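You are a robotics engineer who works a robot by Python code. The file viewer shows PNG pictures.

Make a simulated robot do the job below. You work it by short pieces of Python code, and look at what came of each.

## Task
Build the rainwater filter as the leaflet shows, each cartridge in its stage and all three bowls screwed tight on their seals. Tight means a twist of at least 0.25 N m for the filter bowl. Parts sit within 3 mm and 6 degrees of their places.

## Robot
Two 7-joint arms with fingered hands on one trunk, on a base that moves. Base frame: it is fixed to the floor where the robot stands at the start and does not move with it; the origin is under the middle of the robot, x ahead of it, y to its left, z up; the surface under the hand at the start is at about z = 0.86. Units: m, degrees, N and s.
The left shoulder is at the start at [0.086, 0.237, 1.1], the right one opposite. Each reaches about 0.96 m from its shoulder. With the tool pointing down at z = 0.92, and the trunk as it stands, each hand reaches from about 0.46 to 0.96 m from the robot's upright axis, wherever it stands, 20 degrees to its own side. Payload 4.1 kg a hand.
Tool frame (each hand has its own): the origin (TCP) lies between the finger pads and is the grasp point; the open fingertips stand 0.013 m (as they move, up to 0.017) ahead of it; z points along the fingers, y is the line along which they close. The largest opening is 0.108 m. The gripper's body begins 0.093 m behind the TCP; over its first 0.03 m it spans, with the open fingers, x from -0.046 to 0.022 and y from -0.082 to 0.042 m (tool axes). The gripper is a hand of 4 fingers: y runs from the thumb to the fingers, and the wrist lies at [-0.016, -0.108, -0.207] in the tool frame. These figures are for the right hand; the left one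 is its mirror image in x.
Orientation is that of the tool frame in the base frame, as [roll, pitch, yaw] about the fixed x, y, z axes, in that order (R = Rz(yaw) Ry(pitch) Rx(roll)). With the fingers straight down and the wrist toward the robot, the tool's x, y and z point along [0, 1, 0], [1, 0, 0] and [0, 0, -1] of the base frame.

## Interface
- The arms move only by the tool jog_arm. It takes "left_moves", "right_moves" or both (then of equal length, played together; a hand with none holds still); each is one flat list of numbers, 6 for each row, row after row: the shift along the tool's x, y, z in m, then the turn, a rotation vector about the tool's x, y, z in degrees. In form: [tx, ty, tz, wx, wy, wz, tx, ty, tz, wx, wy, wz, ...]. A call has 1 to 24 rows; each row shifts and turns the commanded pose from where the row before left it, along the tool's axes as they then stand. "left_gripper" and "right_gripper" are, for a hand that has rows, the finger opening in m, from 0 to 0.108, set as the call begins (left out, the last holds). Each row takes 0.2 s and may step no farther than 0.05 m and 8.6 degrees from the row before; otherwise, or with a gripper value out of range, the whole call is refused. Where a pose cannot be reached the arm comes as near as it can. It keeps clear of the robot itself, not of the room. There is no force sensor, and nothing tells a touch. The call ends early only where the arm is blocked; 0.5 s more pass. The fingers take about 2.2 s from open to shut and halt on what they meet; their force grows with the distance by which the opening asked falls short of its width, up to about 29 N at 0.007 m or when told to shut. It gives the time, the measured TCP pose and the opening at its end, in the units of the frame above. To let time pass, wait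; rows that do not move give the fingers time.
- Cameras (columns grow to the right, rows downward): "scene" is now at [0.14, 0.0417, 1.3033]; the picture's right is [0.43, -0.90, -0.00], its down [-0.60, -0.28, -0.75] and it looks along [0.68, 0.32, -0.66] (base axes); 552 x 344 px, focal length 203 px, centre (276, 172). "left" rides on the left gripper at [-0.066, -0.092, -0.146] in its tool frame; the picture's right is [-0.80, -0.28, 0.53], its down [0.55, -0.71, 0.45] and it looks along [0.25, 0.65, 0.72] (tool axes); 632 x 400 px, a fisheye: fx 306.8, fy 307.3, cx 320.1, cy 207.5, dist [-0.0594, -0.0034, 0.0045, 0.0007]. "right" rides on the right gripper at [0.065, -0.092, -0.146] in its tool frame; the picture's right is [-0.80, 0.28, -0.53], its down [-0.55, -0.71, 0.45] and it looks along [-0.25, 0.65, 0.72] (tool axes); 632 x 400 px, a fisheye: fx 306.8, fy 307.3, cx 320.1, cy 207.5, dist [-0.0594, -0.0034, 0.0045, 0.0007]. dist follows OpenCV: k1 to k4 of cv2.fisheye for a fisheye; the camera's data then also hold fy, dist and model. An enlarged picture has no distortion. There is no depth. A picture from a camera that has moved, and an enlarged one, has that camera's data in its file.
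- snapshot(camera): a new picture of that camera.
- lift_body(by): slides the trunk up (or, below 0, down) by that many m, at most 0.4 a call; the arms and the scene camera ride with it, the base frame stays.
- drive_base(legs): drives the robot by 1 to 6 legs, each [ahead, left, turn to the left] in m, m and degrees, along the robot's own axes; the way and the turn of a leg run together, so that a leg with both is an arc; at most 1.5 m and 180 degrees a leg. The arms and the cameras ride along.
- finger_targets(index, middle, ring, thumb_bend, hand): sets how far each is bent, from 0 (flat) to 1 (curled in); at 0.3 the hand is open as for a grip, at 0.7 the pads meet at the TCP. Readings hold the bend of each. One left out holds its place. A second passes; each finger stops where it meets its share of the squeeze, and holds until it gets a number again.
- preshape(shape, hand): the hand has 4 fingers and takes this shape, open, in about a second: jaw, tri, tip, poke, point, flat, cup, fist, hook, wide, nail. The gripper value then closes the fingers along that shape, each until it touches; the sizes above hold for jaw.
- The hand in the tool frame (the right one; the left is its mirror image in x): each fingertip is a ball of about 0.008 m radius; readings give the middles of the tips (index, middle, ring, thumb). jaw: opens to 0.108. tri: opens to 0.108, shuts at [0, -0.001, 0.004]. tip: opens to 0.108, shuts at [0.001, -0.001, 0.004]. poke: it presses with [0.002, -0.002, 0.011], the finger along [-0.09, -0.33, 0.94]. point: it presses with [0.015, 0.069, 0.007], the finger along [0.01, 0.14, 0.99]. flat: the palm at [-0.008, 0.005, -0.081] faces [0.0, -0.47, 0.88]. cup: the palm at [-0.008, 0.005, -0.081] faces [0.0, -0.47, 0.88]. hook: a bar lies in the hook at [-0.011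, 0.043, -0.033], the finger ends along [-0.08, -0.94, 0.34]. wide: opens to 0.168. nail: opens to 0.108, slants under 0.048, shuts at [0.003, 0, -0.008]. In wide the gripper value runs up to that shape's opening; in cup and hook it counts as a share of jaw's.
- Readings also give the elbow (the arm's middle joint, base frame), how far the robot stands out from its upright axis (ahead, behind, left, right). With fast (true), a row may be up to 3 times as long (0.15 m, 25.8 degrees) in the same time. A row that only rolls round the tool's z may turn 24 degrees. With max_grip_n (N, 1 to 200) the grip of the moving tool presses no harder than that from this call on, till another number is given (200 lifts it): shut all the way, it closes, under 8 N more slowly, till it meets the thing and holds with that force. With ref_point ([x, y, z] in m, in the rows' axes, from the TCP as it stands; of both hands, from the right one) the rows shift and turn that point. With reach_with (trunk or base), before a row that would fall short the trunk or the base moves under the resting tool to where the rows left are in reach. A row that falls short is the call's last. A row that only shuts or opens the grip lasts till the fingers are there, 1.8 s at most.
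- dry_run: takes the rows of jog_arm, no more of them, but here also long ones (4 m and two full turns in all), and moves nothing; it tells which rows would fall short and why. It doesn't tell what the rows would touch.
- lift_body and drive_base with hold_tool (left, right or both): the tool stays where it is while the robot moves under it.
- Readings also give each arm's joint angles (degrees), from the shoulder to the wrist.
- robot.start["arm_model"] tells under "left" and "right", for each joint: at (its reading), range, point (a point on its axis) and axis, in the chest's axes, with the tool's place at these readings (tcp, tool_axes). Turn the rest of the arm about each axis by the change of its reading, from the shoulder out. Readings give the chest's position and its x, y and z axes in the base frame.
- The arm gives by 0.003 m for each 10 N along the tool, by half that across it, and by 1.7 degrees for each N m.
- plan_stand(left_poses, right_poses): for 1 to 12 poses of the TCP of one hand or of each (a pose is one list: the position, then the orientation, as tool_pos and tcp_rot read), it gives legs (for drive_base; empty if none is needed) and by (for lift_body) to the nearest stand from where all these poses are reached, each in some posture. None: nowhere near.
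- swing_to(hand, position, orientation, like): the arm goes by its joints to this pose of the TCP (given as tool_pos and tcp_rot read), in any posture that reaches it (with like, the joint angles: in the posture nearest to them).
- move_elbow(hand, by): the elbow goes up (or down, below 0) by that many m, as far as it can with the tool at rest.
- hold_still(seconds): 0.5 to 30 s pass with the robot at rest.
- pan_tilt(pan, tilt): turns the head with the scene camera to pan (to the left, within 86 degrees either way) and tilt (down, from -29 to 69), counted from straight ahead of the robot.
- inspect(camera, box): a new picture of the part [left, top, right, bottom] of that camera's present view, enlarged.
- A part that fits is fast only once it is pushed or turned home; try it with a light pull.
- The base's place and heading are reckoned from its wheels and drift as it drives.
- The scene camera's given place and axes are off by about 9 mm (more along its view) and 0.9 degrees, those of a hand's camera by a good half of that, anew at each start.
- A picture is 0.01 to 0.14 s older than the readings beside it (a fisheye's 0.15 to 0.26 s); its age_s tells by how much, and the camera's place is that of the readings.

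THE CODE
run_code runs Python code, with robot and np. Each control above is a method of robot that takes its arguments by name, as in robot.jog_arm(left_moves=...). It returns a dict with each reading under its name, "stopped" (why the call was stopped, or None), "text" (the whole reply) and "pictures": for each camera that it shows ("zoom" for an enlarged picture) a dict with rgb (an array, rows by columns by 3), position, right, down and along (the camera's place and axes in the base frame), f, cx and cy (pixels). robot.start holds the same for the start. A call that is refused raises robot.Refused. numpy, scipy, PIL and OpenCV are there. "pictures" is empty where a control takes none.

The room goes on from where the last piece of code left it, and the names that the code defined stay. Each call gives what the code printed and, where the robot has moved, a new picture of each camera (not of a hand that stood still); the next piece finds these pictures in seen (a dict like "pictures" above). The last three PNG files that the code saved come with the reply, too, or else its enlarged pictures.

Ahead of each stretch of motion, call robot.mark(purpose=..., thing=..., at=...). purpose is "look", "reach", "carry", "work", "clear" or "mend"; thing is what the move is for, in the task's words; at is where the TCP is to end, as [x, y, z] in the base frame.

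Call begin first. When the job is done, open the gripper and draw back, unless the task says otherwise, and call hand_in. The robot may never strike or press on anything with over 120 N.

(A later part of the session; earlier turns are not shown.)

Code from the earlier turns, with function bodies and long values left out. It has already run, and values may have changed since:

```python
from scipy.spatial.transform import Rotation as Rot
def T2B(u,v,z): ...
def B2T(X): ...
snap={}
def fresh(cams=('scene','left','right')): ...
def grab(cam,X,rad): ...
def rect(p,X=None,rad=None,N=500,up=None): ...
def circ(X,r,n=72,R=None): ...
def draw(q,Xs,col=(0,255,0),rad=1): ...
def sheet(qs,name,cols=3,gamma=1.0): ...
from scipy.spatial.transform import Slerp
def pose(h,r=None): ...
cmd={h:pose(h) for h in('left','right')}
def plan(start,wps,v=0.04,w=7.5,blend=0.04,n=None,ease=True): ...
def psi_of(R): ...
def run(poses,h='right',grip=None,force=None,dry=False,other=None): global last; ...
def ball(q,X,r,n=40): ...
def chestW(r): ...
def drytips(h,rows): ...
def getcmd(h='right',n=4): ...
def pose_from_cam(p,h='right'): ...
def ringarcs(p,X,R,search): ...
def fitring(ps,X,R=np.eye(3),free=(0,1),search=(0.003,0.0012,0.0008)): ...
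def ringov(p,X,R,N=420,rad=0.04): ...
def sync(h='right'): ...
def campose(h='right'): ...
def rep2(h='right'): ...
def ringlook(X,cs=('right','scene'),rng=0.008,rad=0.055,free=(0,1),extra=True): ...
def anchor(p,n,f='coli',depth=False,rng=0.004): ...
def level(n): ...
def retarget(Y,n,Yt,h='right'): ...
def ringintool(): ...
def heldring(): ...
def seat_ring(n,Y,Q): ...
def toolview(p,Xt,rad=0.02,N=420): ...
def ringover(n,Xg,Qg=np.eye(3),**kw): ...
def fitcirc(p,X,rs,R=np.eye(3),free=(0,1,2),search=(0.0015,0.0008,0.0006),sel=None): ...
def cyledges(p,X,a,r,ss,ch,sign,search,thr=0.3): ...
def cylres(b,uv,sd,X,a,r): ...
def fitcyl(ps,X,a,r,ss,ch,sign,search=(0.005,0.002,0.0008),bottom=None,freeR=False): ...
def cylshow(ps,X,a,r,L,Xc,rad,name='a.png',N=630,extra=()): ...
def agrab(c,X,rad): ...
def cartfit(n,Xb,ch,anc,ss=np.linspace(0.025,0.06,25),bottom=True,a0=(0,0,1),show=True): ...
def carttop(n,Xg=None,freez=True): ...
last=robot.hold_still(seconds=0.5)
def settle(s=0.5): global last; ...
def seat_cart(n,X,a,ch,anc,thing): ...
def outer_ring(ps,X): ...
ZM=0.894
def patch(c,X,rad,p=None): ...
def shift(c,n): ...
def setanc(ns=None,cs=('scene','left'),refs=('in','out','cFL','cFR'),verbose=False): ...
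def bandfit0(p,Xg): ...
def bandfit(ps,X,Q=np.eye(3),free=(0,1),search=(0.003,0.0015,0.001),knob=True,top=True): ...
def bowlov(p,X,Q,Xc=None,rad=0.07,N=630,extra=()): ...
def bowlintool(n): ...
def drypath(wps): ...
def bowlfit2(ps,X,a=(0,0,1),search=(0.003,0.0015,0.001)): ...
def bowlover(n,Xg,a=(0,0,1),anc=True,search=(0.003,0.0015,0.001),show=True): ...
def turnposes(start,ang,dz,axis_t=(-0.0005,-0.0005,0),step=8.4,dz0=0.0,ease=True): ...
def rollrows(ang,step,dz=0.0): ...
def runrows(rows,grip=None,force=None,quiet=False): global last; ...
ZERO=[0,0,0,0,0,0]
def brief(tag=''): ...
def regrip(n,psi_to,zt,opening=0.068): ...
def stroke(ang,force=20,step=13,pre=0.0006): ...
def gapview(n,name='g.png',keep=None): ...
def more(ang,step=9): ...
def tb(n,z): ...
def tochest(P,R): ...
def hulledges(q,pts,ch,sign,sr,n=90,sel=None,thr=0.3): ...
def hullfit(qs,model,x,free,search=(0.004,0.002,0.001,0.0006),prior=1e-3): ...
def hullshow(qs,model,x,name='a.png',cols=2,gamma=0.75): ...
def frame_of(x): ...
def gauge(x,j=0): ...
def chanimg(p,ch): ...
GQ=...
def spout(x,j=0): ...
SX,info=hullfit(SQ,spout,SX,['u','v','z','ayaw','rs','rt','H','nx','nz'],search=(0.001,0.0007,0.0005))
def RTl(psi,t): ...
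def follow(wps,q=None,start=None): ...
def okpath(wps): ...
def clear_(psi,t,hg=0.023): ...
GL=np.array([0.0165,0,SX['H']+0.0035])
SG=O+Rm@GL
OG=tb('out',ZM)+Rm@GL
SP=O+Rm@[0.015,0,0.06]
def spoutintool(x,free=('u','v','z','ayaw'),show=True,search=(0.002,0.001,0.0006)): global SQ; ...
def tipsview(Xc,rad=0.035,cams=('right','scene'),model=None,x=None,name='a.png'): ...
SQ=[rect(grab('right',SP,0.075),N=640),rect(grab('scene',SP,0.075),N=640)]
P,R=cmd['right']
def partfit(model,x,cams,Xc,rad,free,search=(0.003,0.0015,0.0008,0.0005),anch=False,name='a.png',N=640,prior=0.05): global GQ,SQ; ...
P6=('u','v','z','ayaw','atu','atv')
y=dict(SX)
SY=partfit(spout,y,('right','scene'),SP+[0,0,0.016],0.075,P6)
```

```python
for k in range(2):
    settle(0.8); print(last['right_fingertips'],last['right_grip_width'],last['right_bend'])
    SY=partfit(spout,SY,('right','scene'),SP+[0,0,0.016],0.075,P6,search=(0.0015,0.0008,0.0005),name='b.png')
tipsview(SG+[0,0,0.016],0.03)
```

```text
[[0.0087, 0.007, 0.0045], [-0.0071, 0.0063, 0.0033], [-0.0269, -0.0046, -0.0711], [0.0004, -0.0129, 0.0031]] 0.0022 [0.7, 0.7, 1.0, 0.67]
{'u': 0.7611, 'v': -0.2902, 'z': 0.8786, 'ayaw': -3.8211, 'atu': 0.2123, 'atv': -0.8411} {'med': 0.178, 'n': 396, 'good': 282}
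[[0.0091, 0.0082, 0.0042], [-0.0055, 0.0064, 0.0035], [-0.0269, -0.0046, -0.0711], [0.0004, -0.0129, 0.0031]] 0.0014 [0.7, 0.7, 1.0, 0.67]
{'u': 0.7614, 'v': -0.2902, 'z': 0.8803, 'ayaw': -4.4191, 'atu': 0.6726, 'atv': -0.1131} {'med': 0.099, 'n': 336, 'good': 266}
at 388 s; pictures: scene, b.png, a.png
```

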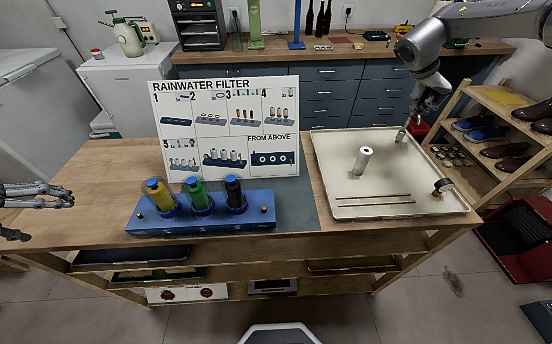

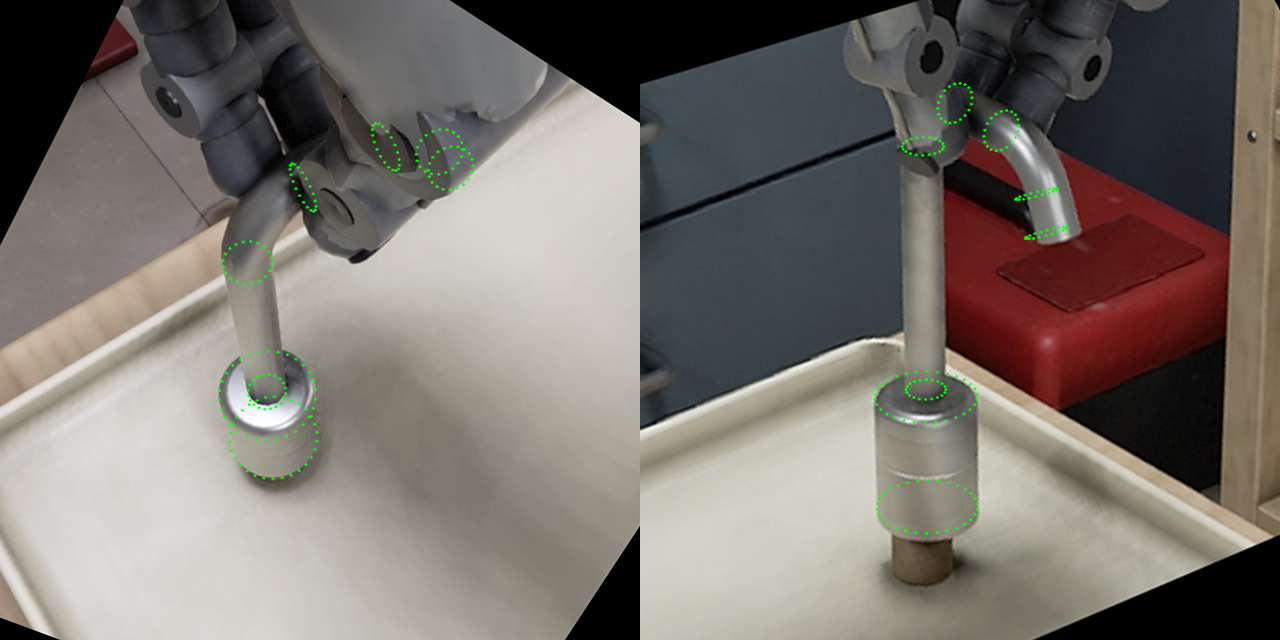

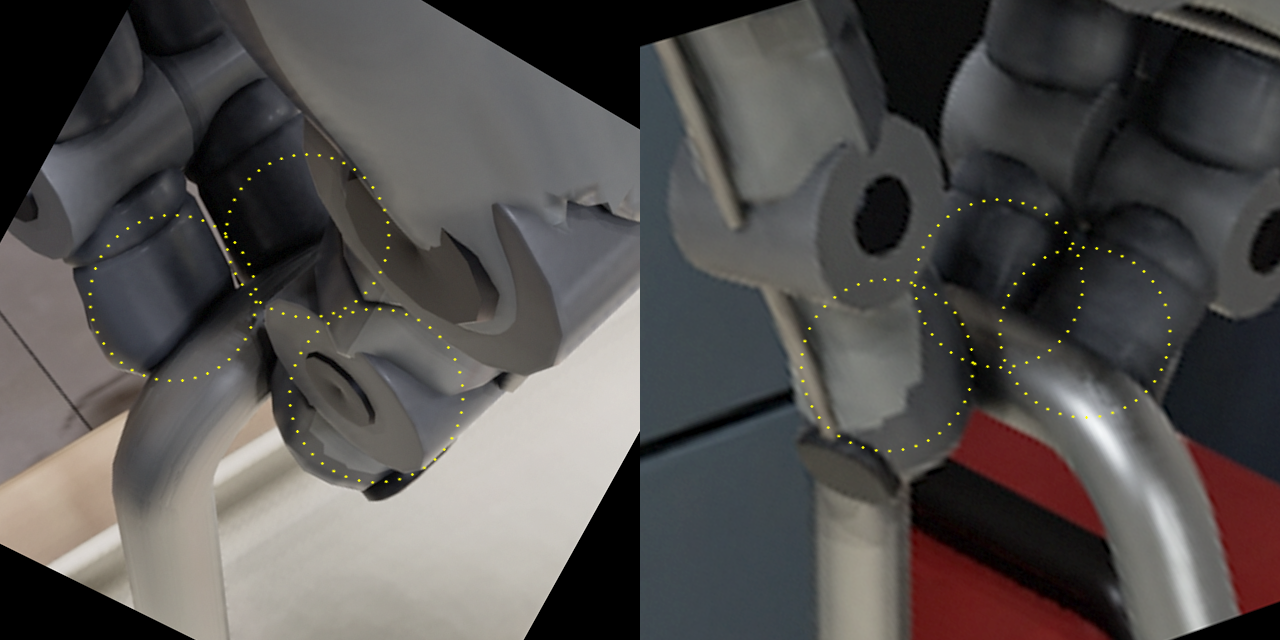

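```python
runrows([ZERO],grip=0.0,force=9)
for k in range(3):
    settle(0.5); print(last['right_fingertips'],last['right_grip_width'],last['right_bend'])
    y=dict(SY); y.update(ayaw=0.)
    y=partfit(spout,y,('right','scene'),SP+[0,0,0.016],0.075,P6,search=(0.003,0.0015,0.0008,0.0005),name='b.png')
SY=y
tipsview(SG+[0,0,0.016],0.03)
```

```text
right T [ 0.7433 -0.29    0.9979] psi -89.80 meas-cmd mm [-3.25 -1.24 -0.29] deg [-0.   0.1 -0.3] w 0.0022 stop None t 388.5
   q [101.9, 59.1, -117.3, 56.3, -91.2, 83.0, -76.9] bend [0.69, 0.7, 1.0, 0.67] tips [[0.0088, 0.0085, 0.004], [-0.0083, 0.0068, 0.0049], [-0.0269, -0.0046, -0.0711], [0.0004, -0.0129, 0.0031]]
[[0.0088, 0.0085, 0.004], [-0.0099, 0.0071, 0.0055], [-0.0269, -0.0046, -0.0711], [-0.0005, -0.0128, 0.0048]] 0.0031 [0.69, 0.7, 1.0, 0.67]
{'u': 0.7612, 'v': -0.2895, 'z': 0.8776, 'ayaw': -4.1791, 'atu': 0.272, 'atv': -0.9267} {'med': 0.098, 'n': 404, 'good': 330}
[[0.0088, 0.0085, 0.004], [-0.0083, 0.0062, 0.0057], [-0.0269, -0.0046, -0.0711], [-0.0005, -0.0128, 0.0048]] 0.0025 [0.69, 0.7, 1.0, 0.68]
{'u': 0.7613, 'v': -0.2897, 'z': 0.8775, 'ayaw': 2.197, 'atu': 0.1026, 'atv': -0.8306} {'med': 0.098, 'n': 392, 'good': 313}
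[[0.0088, 0.0085, 0.004], [-0.0089, 0.0063, 0.0042], [-0.0269, -0.0046, -0.0711], [0.0002, -0.0144, 0.0034]] 0.0038 [0.7, 0.7, 1.0, 0.67]
{'u': 0.7611, 'v': -0.2895, 'z': 0.8778, 'ayaw': -4.2173, 'atu': 0.3694, 'atv': -0.8173} {'med': 0.099, 'n': 387, 'good': 320}
at 390 s; pictures: scene, b.png, a.png
```

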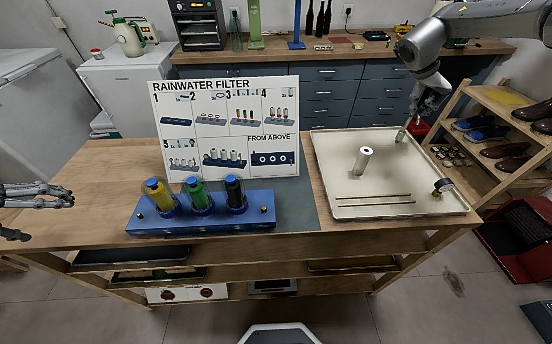

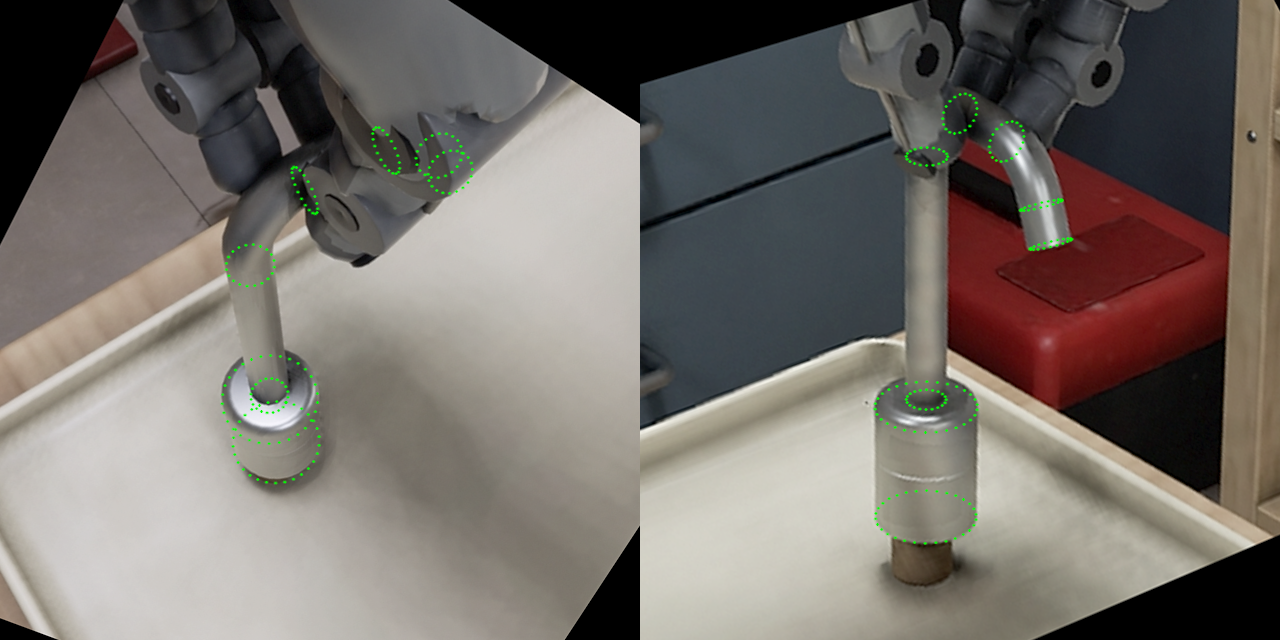

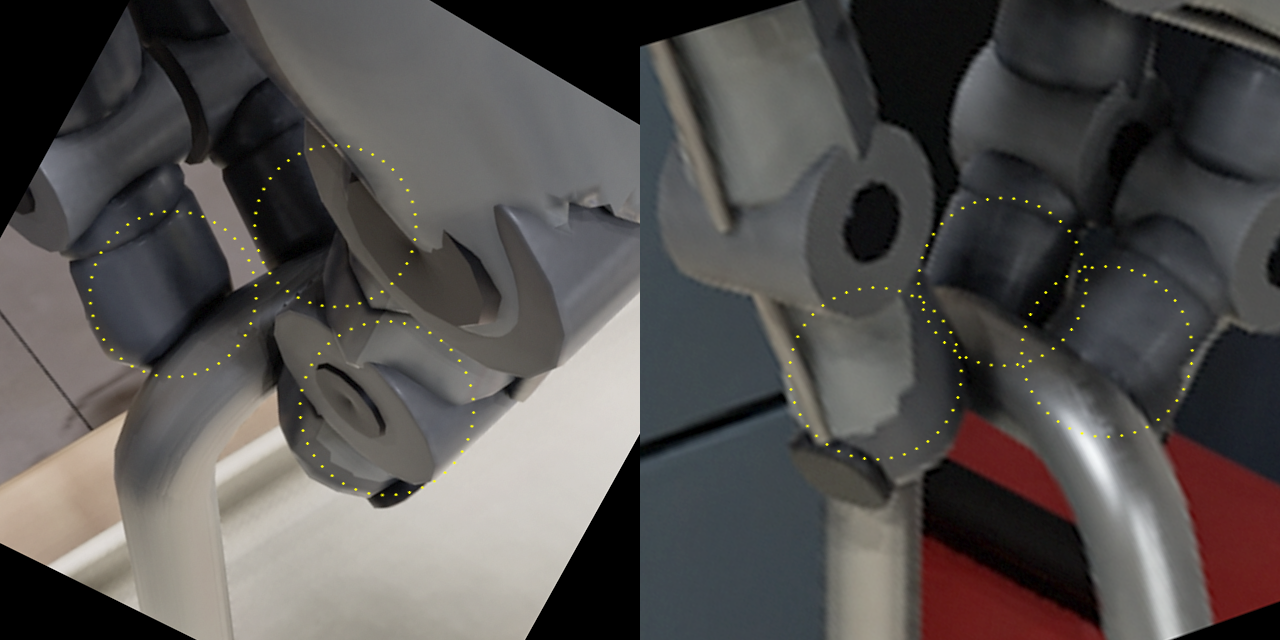

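```python
YAW0=0.73
def target_of(n,z): 
    w=B2T(tb(n,z)); return dict(u=w[0],v=w[1],z=z,ayaw=YAW0,atu=0.,atv=0.)
def movepart(x_now,x_tgt,base):
    O0,R0=frame_of(x_now); O1,R1=frame_of(x_tgt); D=R1@R0.T; return O1+D@(base[0]-O0),D@base[1]
xt=target_of('out',0.9094+0.008)
P1,R1=movepart(SY,xt,pose('right')); print(B2T(P1),psi_of(R1),B2T(R1[:,2]))
P,R=cmd['right']
wps=[(P+[0,0,0.055],R),(T2B(0.665,-0.16,1.11),None),(T2B(0.58,-0.02,1.11),R1),(P1+[0,0,0.04]+T2B(0.005,-0.02,0),R1),(P1+[0,0,0.018],R1),(P1,R1)]
ps_=plan(cmd['right'],wps,v=0.032,blend=0.02)
print(len(ps_)); print(np.array([np.r_[B2T(p[0]),psi_of(p[1])] for p in ps_]).round(3)); run(ps_,dry=True)
```

```text
[0.4425 0.2181 1.0374] -84.85536344206807 [ 0.0059 -0.0138 -0.9999]
23
[[  0.747  -0.289   1.014 -89.5  ]
 [  0.746  -0.287   1.044 -89.5  ]
 [  0.734  -0.27    1.062 -89.5  ]
 [  0.718  -0.244   1.073 -89.5  ]
 [  0.703  -0.219   1.084 -89.5  ]
 [  0.687  -0.194   1.095 -89.5  ]
 [  0.671  -0.169   1.106 -89.5  ]
 [  0.654  -0.143   1.11  -88.925]
 [  0.638  -0.116   1.11  -88.025]
 [  0.622  -0.088   1.11  -87.125]
 [  0.605  -0.061   1.11  -86.225]
 [  0.589  -0.034   1.11  -85.326]
 [  0.572  -0.007   1.108 -84.855]
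 [  0.556   0.02    1.104 -84.855]
 [  0.54    0.047   1.1   -84.855]
 [  0.523   0.074   1.096 -84.855]
 [  0.507   0.1     1.092 -84.855]
 [  0.491   0.127   1.088 -84.855]
 [  0.474   0.154   1.084 -84.855]
 [  0.458   0.181   1.08  -84.855]
 [  0.446   0.206   1.068 -84.855]
 [  0.443   0.217   1.048 -84.855]
 [  0.443   0.218   1.037 -84.855]]
every row is in reach
right fingertips at the last pose, as now bent (base frame): [[0.393, 0.304, 1.034], [0.376, 0.301, 1.034], [0.354, 0.308, 1.109], [0.378, 0.324, 1.035]]
at 390 s; pictures: scene
```

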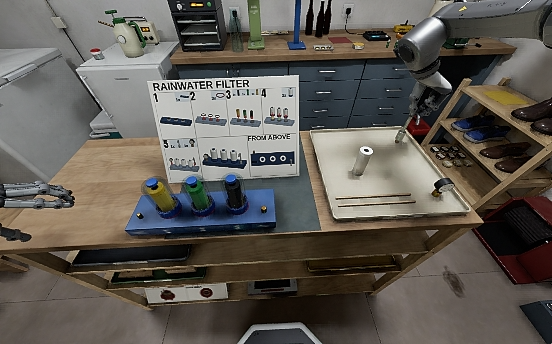

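```python
run(ps_); settle(); print(last['right_fingertips'],last['right_grip_width'])
setanc(refs=('in','cFL','cFR'))
SY=partfit(spout,{**SX,**xt},('right','scene','left'),tb('out',0.965),0.08,P6,anch=True,N=560)
```

```text
right T [0.4406 0.2171 1.0395] psi -85.10 meas-cmd mm [-1.87 -1.02  2.13] deg [-0.29  0.04 -0.25] w 0.0035 stop None t 395.1
   q [127.7, 21.1, -105.7, 99.0, -58.7, 94.6, -9.4] bend [0.68, 0.7, 1.0, 0.67] tips [[0.009, 0.0092, 0.0047], [-0.0093, 0.006, 0.0049], [-0.0269, -0.0046, -0.0711], [-0.0001, -0.0133, 0.0034]]
[[0.009, 0.0092, 0.0047], [-0.0093, 0.006, 0.0049], [-0.0269, -0.0046, -0.0711], [0.0001, -0.0132, 0.0039]] 0.003
anchors {'scene': array([-0.02, -0.39, -0.29]), 'left': array([ 0.56,  0.76, -0.56])}
{'u': 0.4616, 'v': 0.2189, 'z': 0.9164, 'ayaw': -0.2297, 'atu': 0.4709, 'atv': 0.0883} {'med': 0.172, 'n': 527, 'good': 402}
at 396 s; pictures: scene, right, a.png
```

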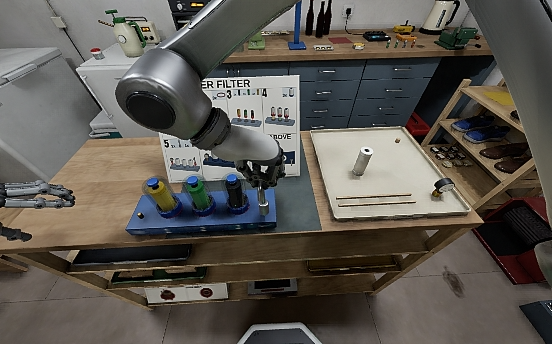

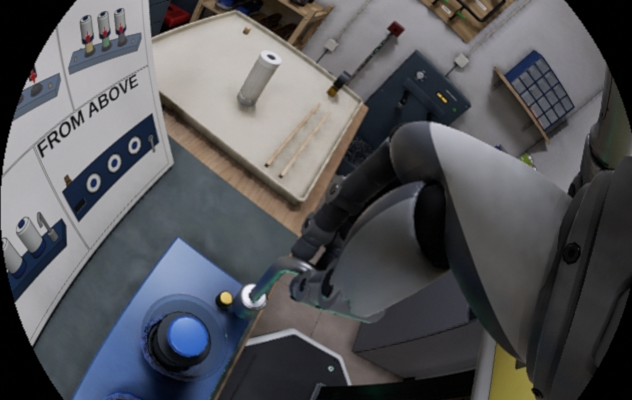

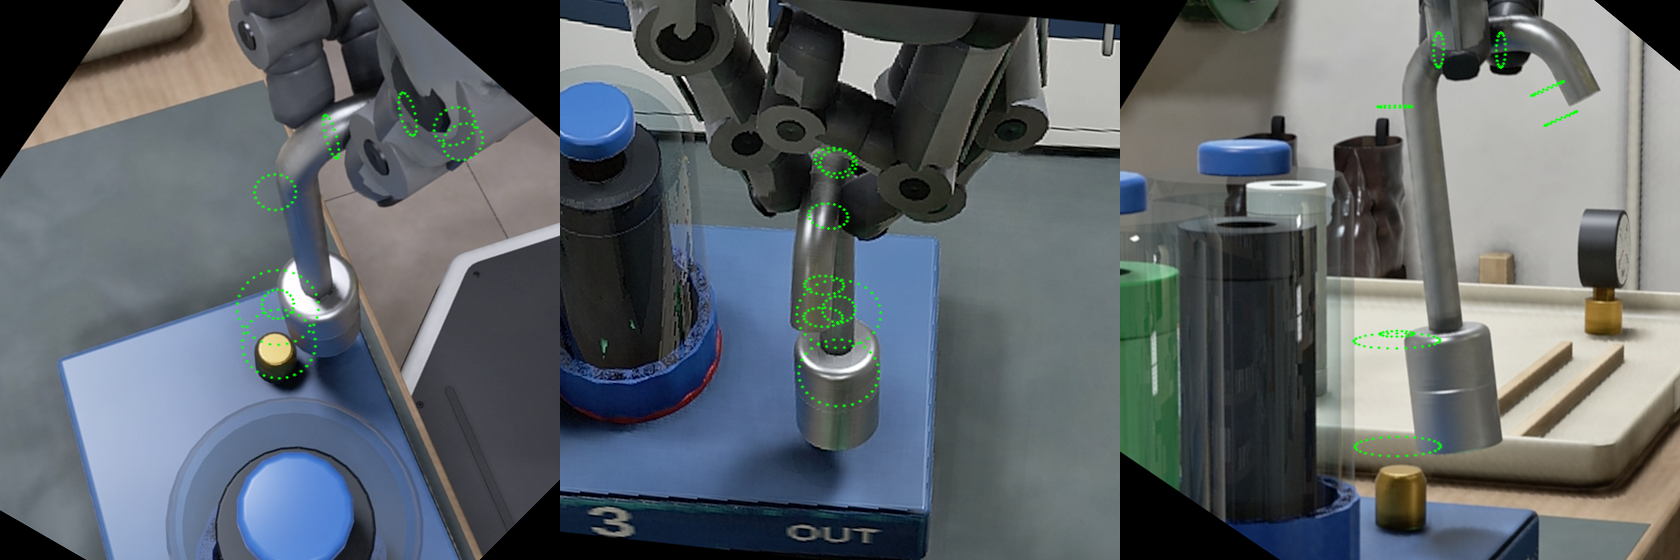

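```python
y={**SX,**xt}; y.update(u=0.4435,atu=6.5,z=0.918,ayaw=-4.)
y=partfit(spout,y,('right','scene','left'),tb('out',0.965)+T2B(-0.015,0,0),0.08,P6,anch=True,N=560,search=(0.004,0.002,0.001,0.0006))
settle(1.0); print(last['right_fingertips'],last['right_grip_width'])
SY=partfit(spout,y,('right','scene','left'),tb('out',0.965)+T2B(-0.015,0,0),0.08,P6,anch=True,N=560,search=(0.002,0.001,0.0006))
O,Rm=frame_of(SY); tipsview(O+Rm@GL,0.03,cams=('right','left'),name='b.png')
```

```text
{'u': 0.4434, 'v': 0.218, 'z': 0.9185, 'ayaw': -3.4292, 'atu': 6.9164, 'atv': 0.4818} {'med': 0.165, 'n': 548, 'good': 352}
[[0.009, 0.0092, 0.0047], [-0.0099, 0.0065, 0.0043], [-0.0269, -0.0046, -0.0711], [0.0001, -0.0132, 0.0039]] 0.003
{'u': 0.4436, 'v': 0.2182, 'z': 0.9182, 'ayaw': -3.5671, 'atu': 6.625, 'atv': 0.4362} {'med': 0.149, 'n': 560, 'good': 363}
at 397 s; pictures: scene, a.png, b.png
```

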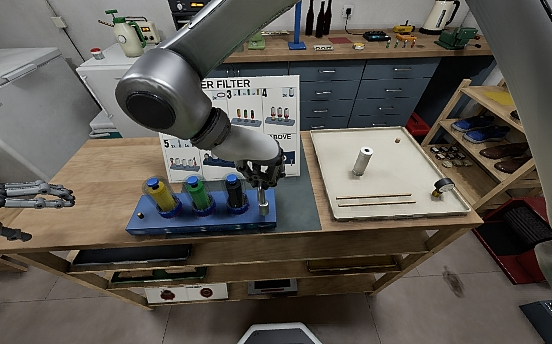

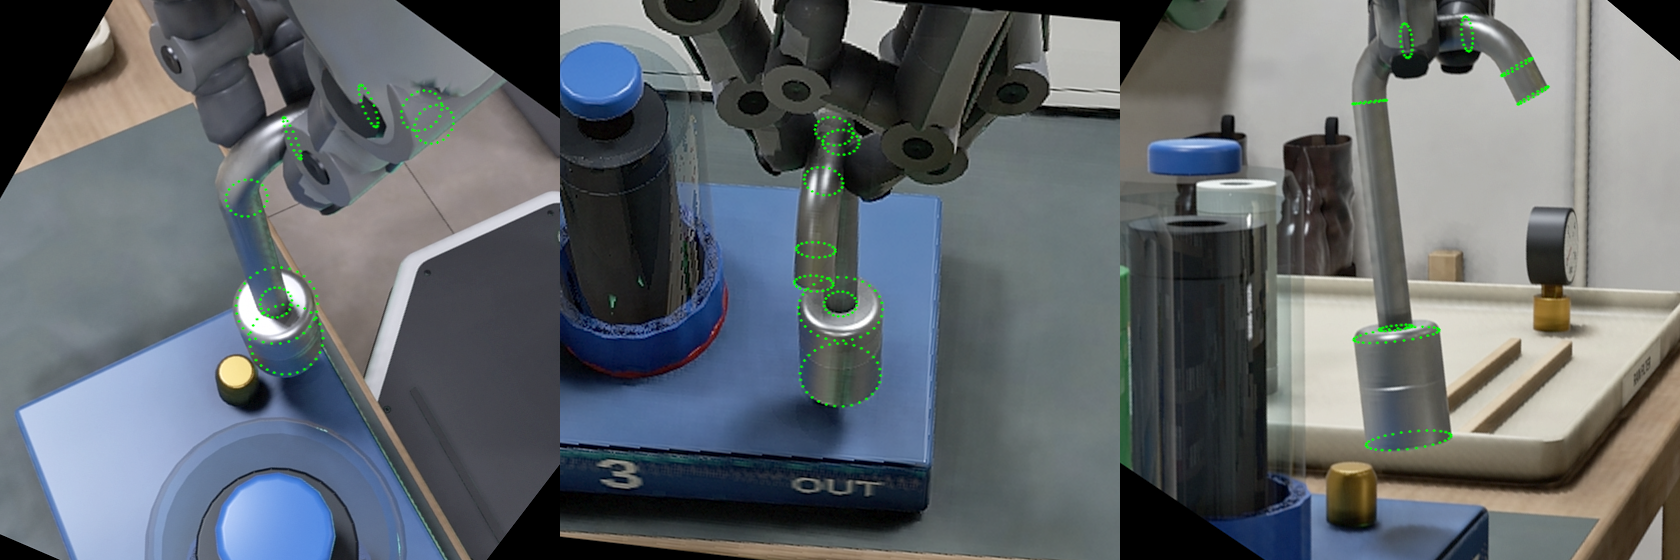

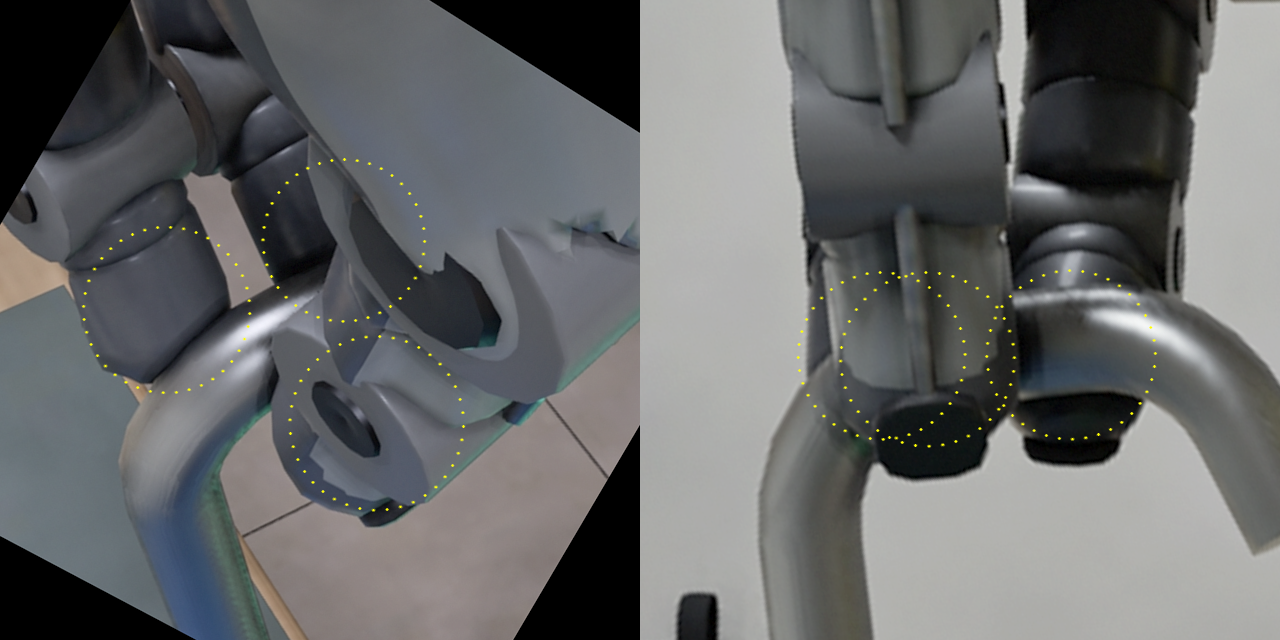

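```python
xt=target_of('out',0.9094+0.0035)
P1,R1=movepart(SY,xt,cmd['right']); print(B2T(P1),psi_of(R1),B2T(R1[:,2]))
ps_=plan(cmd['right'],[(P1+[0,0,0.003],R1),(P1,R1)],v=0.005,w=2.5,blend=0.001)
run(ps_); settle(); print(last['right_fingertips'],last['right_grip_width'])
setanc(refs=('in','cFL','cFR'))
SY=partfit(spout,{**SX,**xt},('right','scene','left'),tb('out',0.965)+T2B(-0.015,0,0),0.08,P6,anch=True,N=560,search=(0.004,0.002,0.001,0.0006))
```

```text
[0.4464 0.2164 1.0311] -80.66213931264839 [ 0.1214  0.0029 -0.9926]
right T [0.4453 0.2163 1.0309] psi -80.91 meas-cmd mm [-1.13 -0.09 -0.2 ] deg [ 0.09 -0.08 -0.25] w 0.0033 stop None t 398.3
   q [129.6, 20.6, -105.7, 103.4, -64.5, 90.9, -5.4] bend [0.68, 0.7, 1.0, 0.67] tips [[0.009, 0.0092, 0.0047], [-0.0099, 0.0065, 0.0043], [-0.0269, -0.0046, -0.0711], [0.0001, -0.0125, 0.003]]
[[0.0089, 0.0098, 0.0037], [-0.0099, 0.0065, 0.0043], [-0.0269, -0.0046, -0.0711], [0.0004, -0.0124, 0.0039]] 0.0028
anchors {'scene': array([-0.04, -0.34, -0.25]), 'left': array([ 0.62,  0.94, -0.77])}
{'u': 0.4595, 'v': 0.2181, 'z': 0.9128, 'ayaw': 0.3689, 'atu': 1.0077, 'atv': 0.3311} {'med': 0.157, 'n': 576, 'good': 396}
at 399 s; pictures: scene, right, a.png
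```

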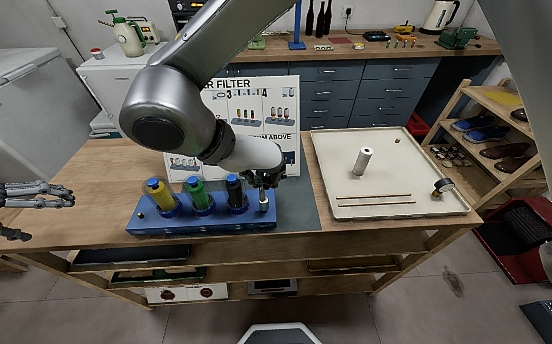

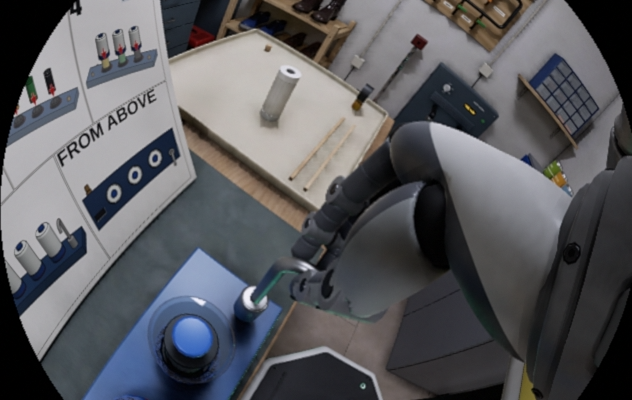

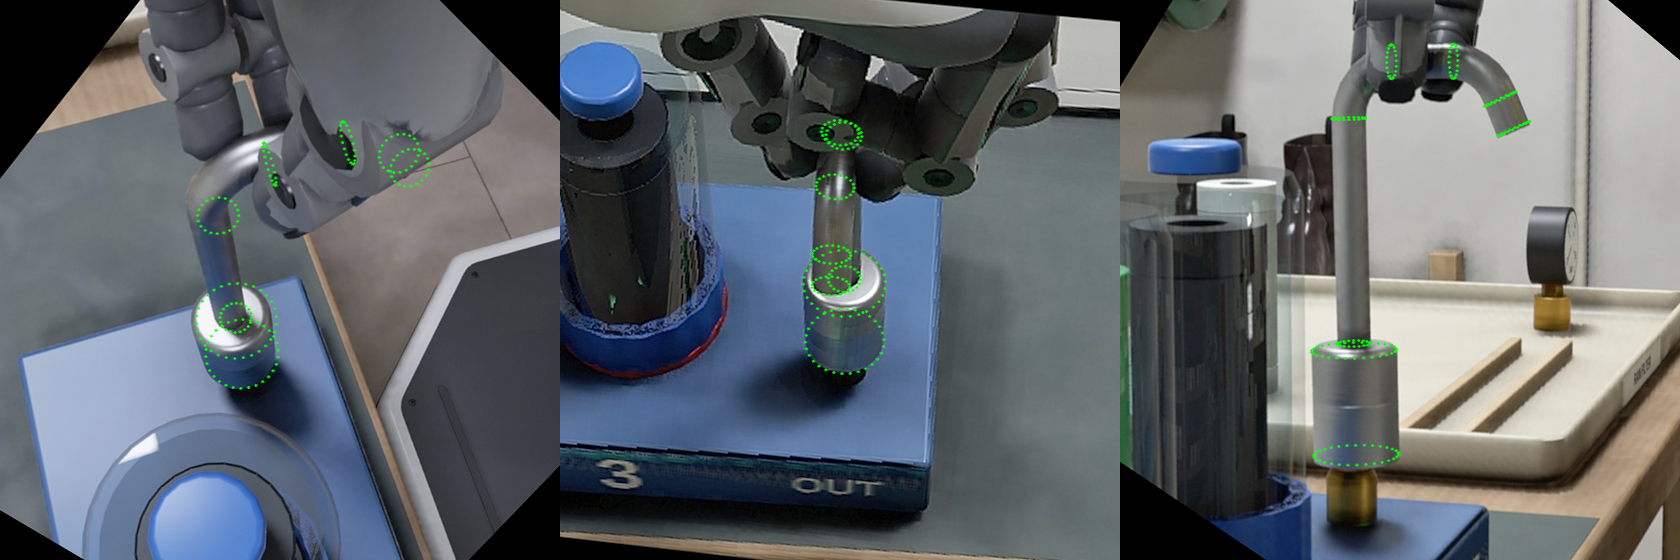

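```python
def pinview(n,model,x,rp,zc=0.915,rad=0.03,name='a.png',cams=('scene','left')):
    global SQ,GQ
    fresh(); qs=[rect(agrab(c,tb(n,zc),rad),N=640) for c in cams]; SQ=GQ=qs; out=[]
    for j,q in enumerate(qs):
        q=dict(q); q['rgb']=q['rgb'].copy()
        O,Rm=frame_of(x); draw(q,circ(O,x['rs'],40,Rm)); draw(q,circ(O+Rm[:,2]*x['hs'],x['rs'],40,Rm))
        draw(q,circ(tb(n,ZM),rp,36),(255,255,0)); draw(q,circ(tb(n,ZM),x['rs'],36),(255,0,255)); out.append(q)
    sheet(out,name,2,gamma=0.65); return qs
y=partfit(spout,SY,('scene','left'),tb('out',0.965)+T2B(-0.015,0,0),0.08,P6,anch=True,N=700,search=(0.0015,0.001,0.0006),name='b.png')
_=pinview('out',spout,y,0.0075)
```

```text
{'u': 0.4594, 'v': 0.2181, 'z': 0.9127, 'ayaw': 0.3379, 'atu': 1.0497, 'atv': 0.3064} {'med': 0.082, 'n': 400, 'good': 300}
at 399 s; pictures: b.png, a.png
```

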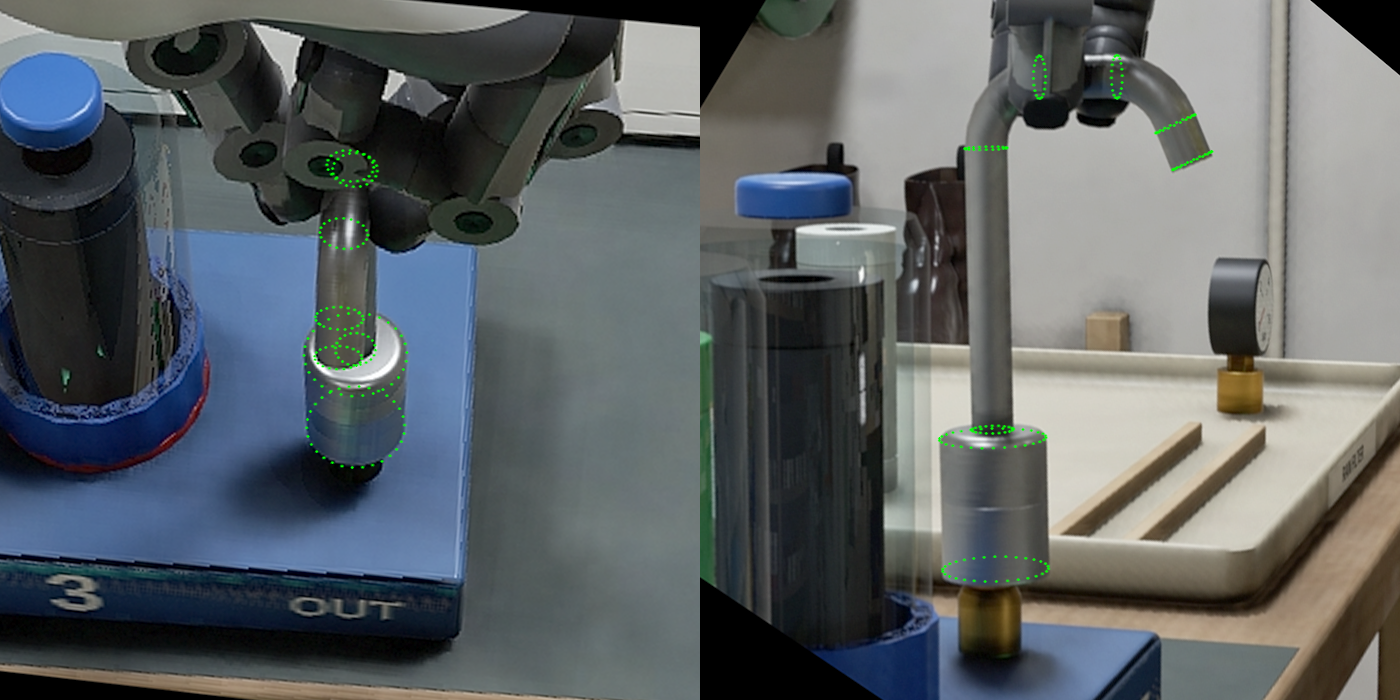

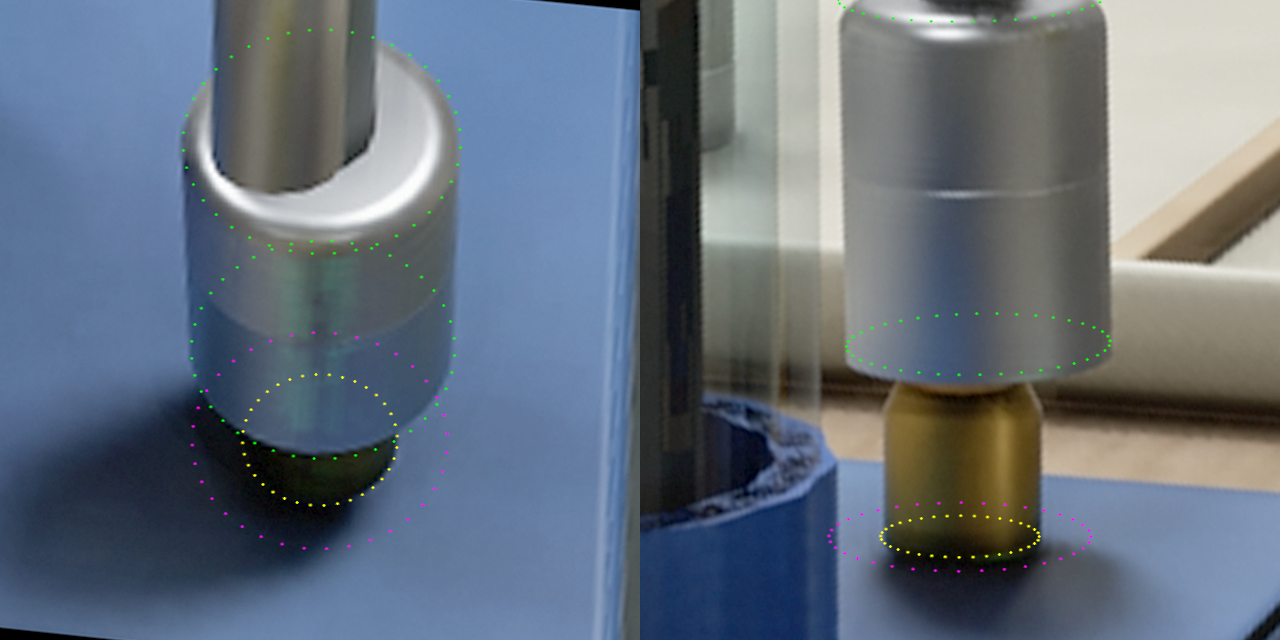

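```python
SY=y; xt=target_of('out',0.9115); xt['atu']=-0.1
P1,R1=movepart(SY,xt,cmd['right'])
ps_=[(0.5*(cmd['right'][0]+P1),Slerp([0,1],Rot.from_matrix([cmd['right'][1],R1]))(0.5).as_matrix()),(P1,R1),(P1-[0,0,0.002],R1),(P1-[0,0,0.0045],R1),(P1-[0,0,0.0065],R1)]
run(ps_); settle(); print(last['right_fingertips'],last['right_grip_width'])
setanc(refs=('in','cFL','cFR'))
xt['z']=0.905
SY=partfit(spout,{**SX,**xt},('scene','left'),tb('out',0.958)+T2B(-0.015,0,0),0.08,P6,anch=True,N=700,search=(0.003,0.0015,0.001,0.0006),name='b.png')
_=pinview('out',spout,SY,0.0075)
```

```text
right T [0.4434 0.2165 1.0261] psi -80.50 meas-cmd mm [-2.35  0.45  3.04] deg [ 0.15  0.11 -0.21] w 0.0028 stop None t 400.3
   q [129.5, 20.3, -105.7, 104.4, -65.5, 89.9, -3.9] bend [0.69, 0.7, 1.0, 0.68] tips [[0.0089, 0.0098, 0.0037], [-0.0089, 0.0057, 0.0039], [-0.0269, -0.0046, -0.0711], [0.0004, -0.0124, 0.0039]]
[[0.0099, 0.009, 0.0051], [-0.0089, 0.0057, 0.0039], [-0.0269, -0.0046, -0.0711], [0.0003, -0.0128, 0.0032]] 0.0035
anchors {'scene': array([-0.06, -0.33, -0.25]), 'left': array([ 0.64,  0.84, -0.59])}
{'u': 0.4599, 'v': 0.2216, 'z': 0.9099, 'ayaw': 1.4997, 'atu': -0.2243, 'atv': -1.0608} {'med': 0.102, 'n': 434, 'good': 320}
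at 401 s; pictures: scene, right, b.png, a.png
```

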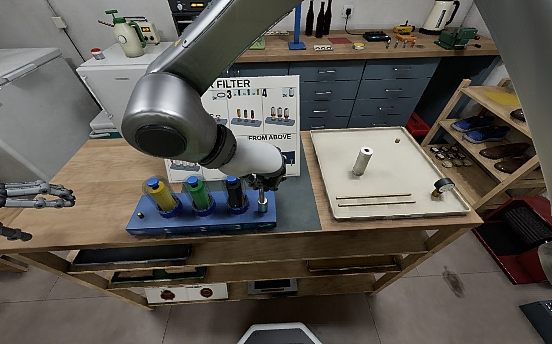

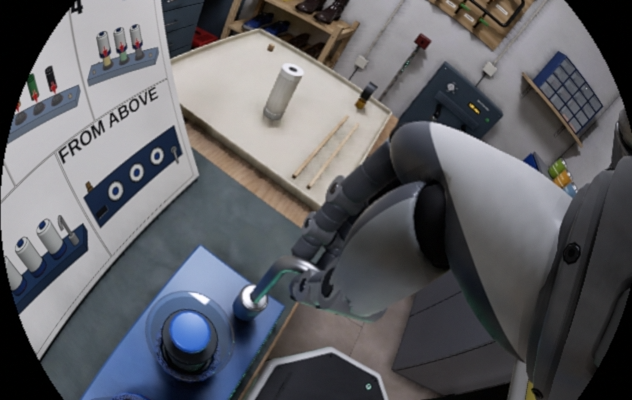

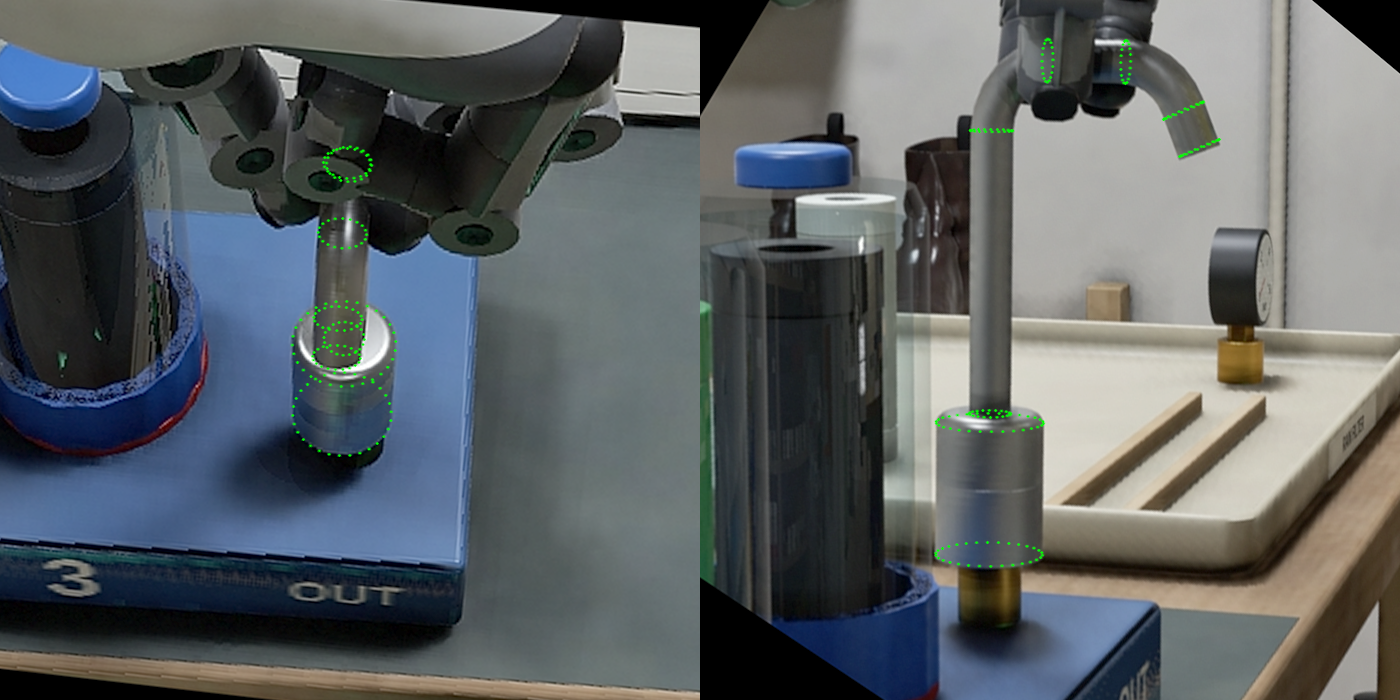

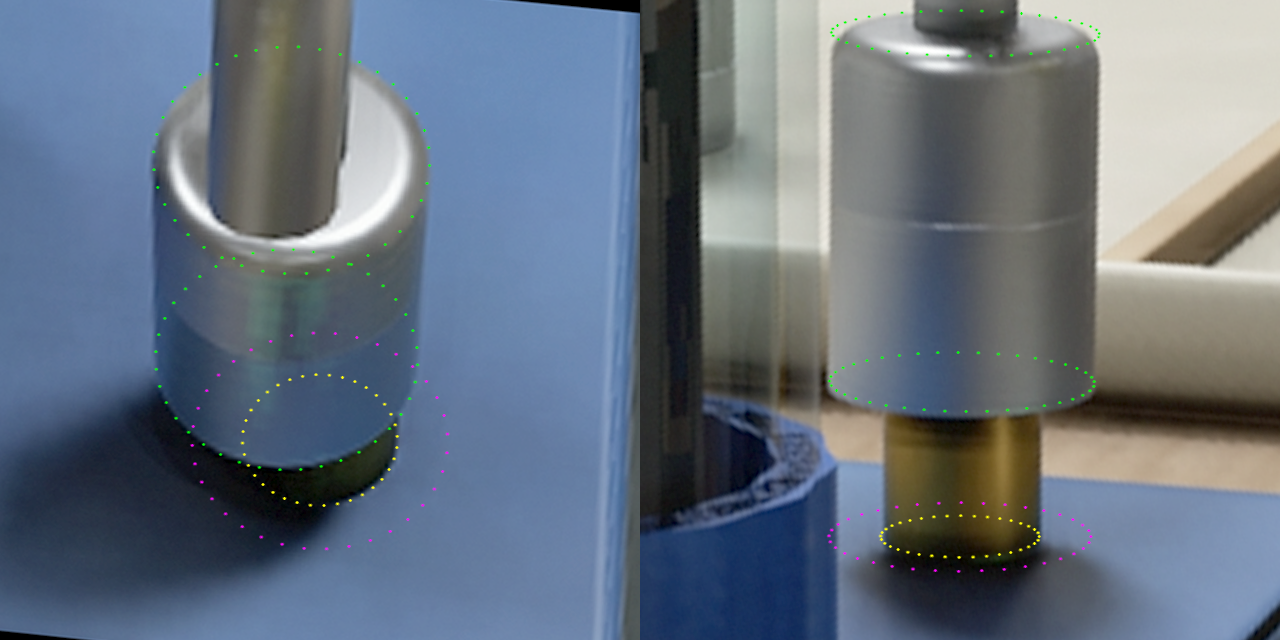

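```python
robot.mark(purpose='mend',thing='spout',at=[float(x) for x in cmd['right'][0]+[0,0,0.005]])
P,R=cmd['right']
run([(P+[0,0,0.003],R),(P+[0,0,0.005]+T2B(0.0003,-0.001,0),R),(P+[0,0,0.005]+T2B(0.0006,-0.002,0),R)]); settle(); print(last['right_fingertips'],last['right_grip_width'])
def spoutnow(y,**kw):
    setanc(refs=('in','cFL','cFR'))
    y=partfit(spout,{**y,**kw},('scene','left'),tb('out',y['z']+0.053)+T2B(-0.015,0,0),0.08,P6,anch=True,N=700,search=(0.003,0.0015,0.001,0.0006),name='b.png')
    print('off pin mm',round((y['u']-0.4609)*1000,1),round((y['v']-0.2186)*1000,1),'over manifold',round((y['z']-ZM)*1000,1)); return y
SY=spoutnow(SY,z=0.9115,v=0.2195)
settle(0.5); print(last['right_fingertips'],last['right_grip_width']); SY=spoutnow(SY)
_=pinview('out',spout,SY,0.0075)
```

```text
right T [0.4466 0.2143 1.0279] psi -80.38 meas-cmd mm [ 0.23  0.19 -0.16] deg [ 0.23  0.23 -0.1 ] w 0.0039 stop None t 401.9
   q [129.5, 20.8, -105.8, 104.6, -65.6, 90.1, -4.3] bend [0.69, 0.7, 1.0, 0.67] tips [[0.0084, 0.0087, 0.0048], [-0.0089, 0.0057, 0.0039], [-0.0269, -0.0046, -0.0711], [0.0003, -0.0128, 0.0032]]
[[0.0084, 0.0087, 0.0048], [-0.0089, 0.0057, 0.0039], [-0.0269, -0.0046, -0.0711], [0.0003, -0.0128, 0.0032]] 0.0037
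anchors {'scene': array([ 0.01, -0.45, -0.28]), 'left': array([ 0.6 ,  0.85, -0.66])}
{'u': 0.46, 'v': 0.2188, 'z': 0.9102, 'ayaw': 3.7702, 'atu': 0.7494, 'atv': -0.3529} {'med': 0.101, 'n': 458, 'good': 326}
off pin mm -0.9 0.2 over manifold 16.2
[[0.0084, 0.0087, 0.0048], [-0.0089, 0.0057, 0.0039], [-0.0269, -0.0046, -0.0711], [0.0003, -0.0128, 0.0032]] 0.0039
anchors {'scene': array([ 0.02, -0.45, -0.28]), 'left': array([ 0.61,  0.84, -0.63])}
{'u': 0.4594, 'v': 0.2191, 'z': 0.9103, 'ayaw': 2.5465, 'atu': 1.1694, 'atv': -1.0324} {'med': 0.117, 'n': 452, 'good': 335}
off pin mm -1.5 0.5 over manifold 16.3
at 403 s; pictures: scene, b.png, a.png
```

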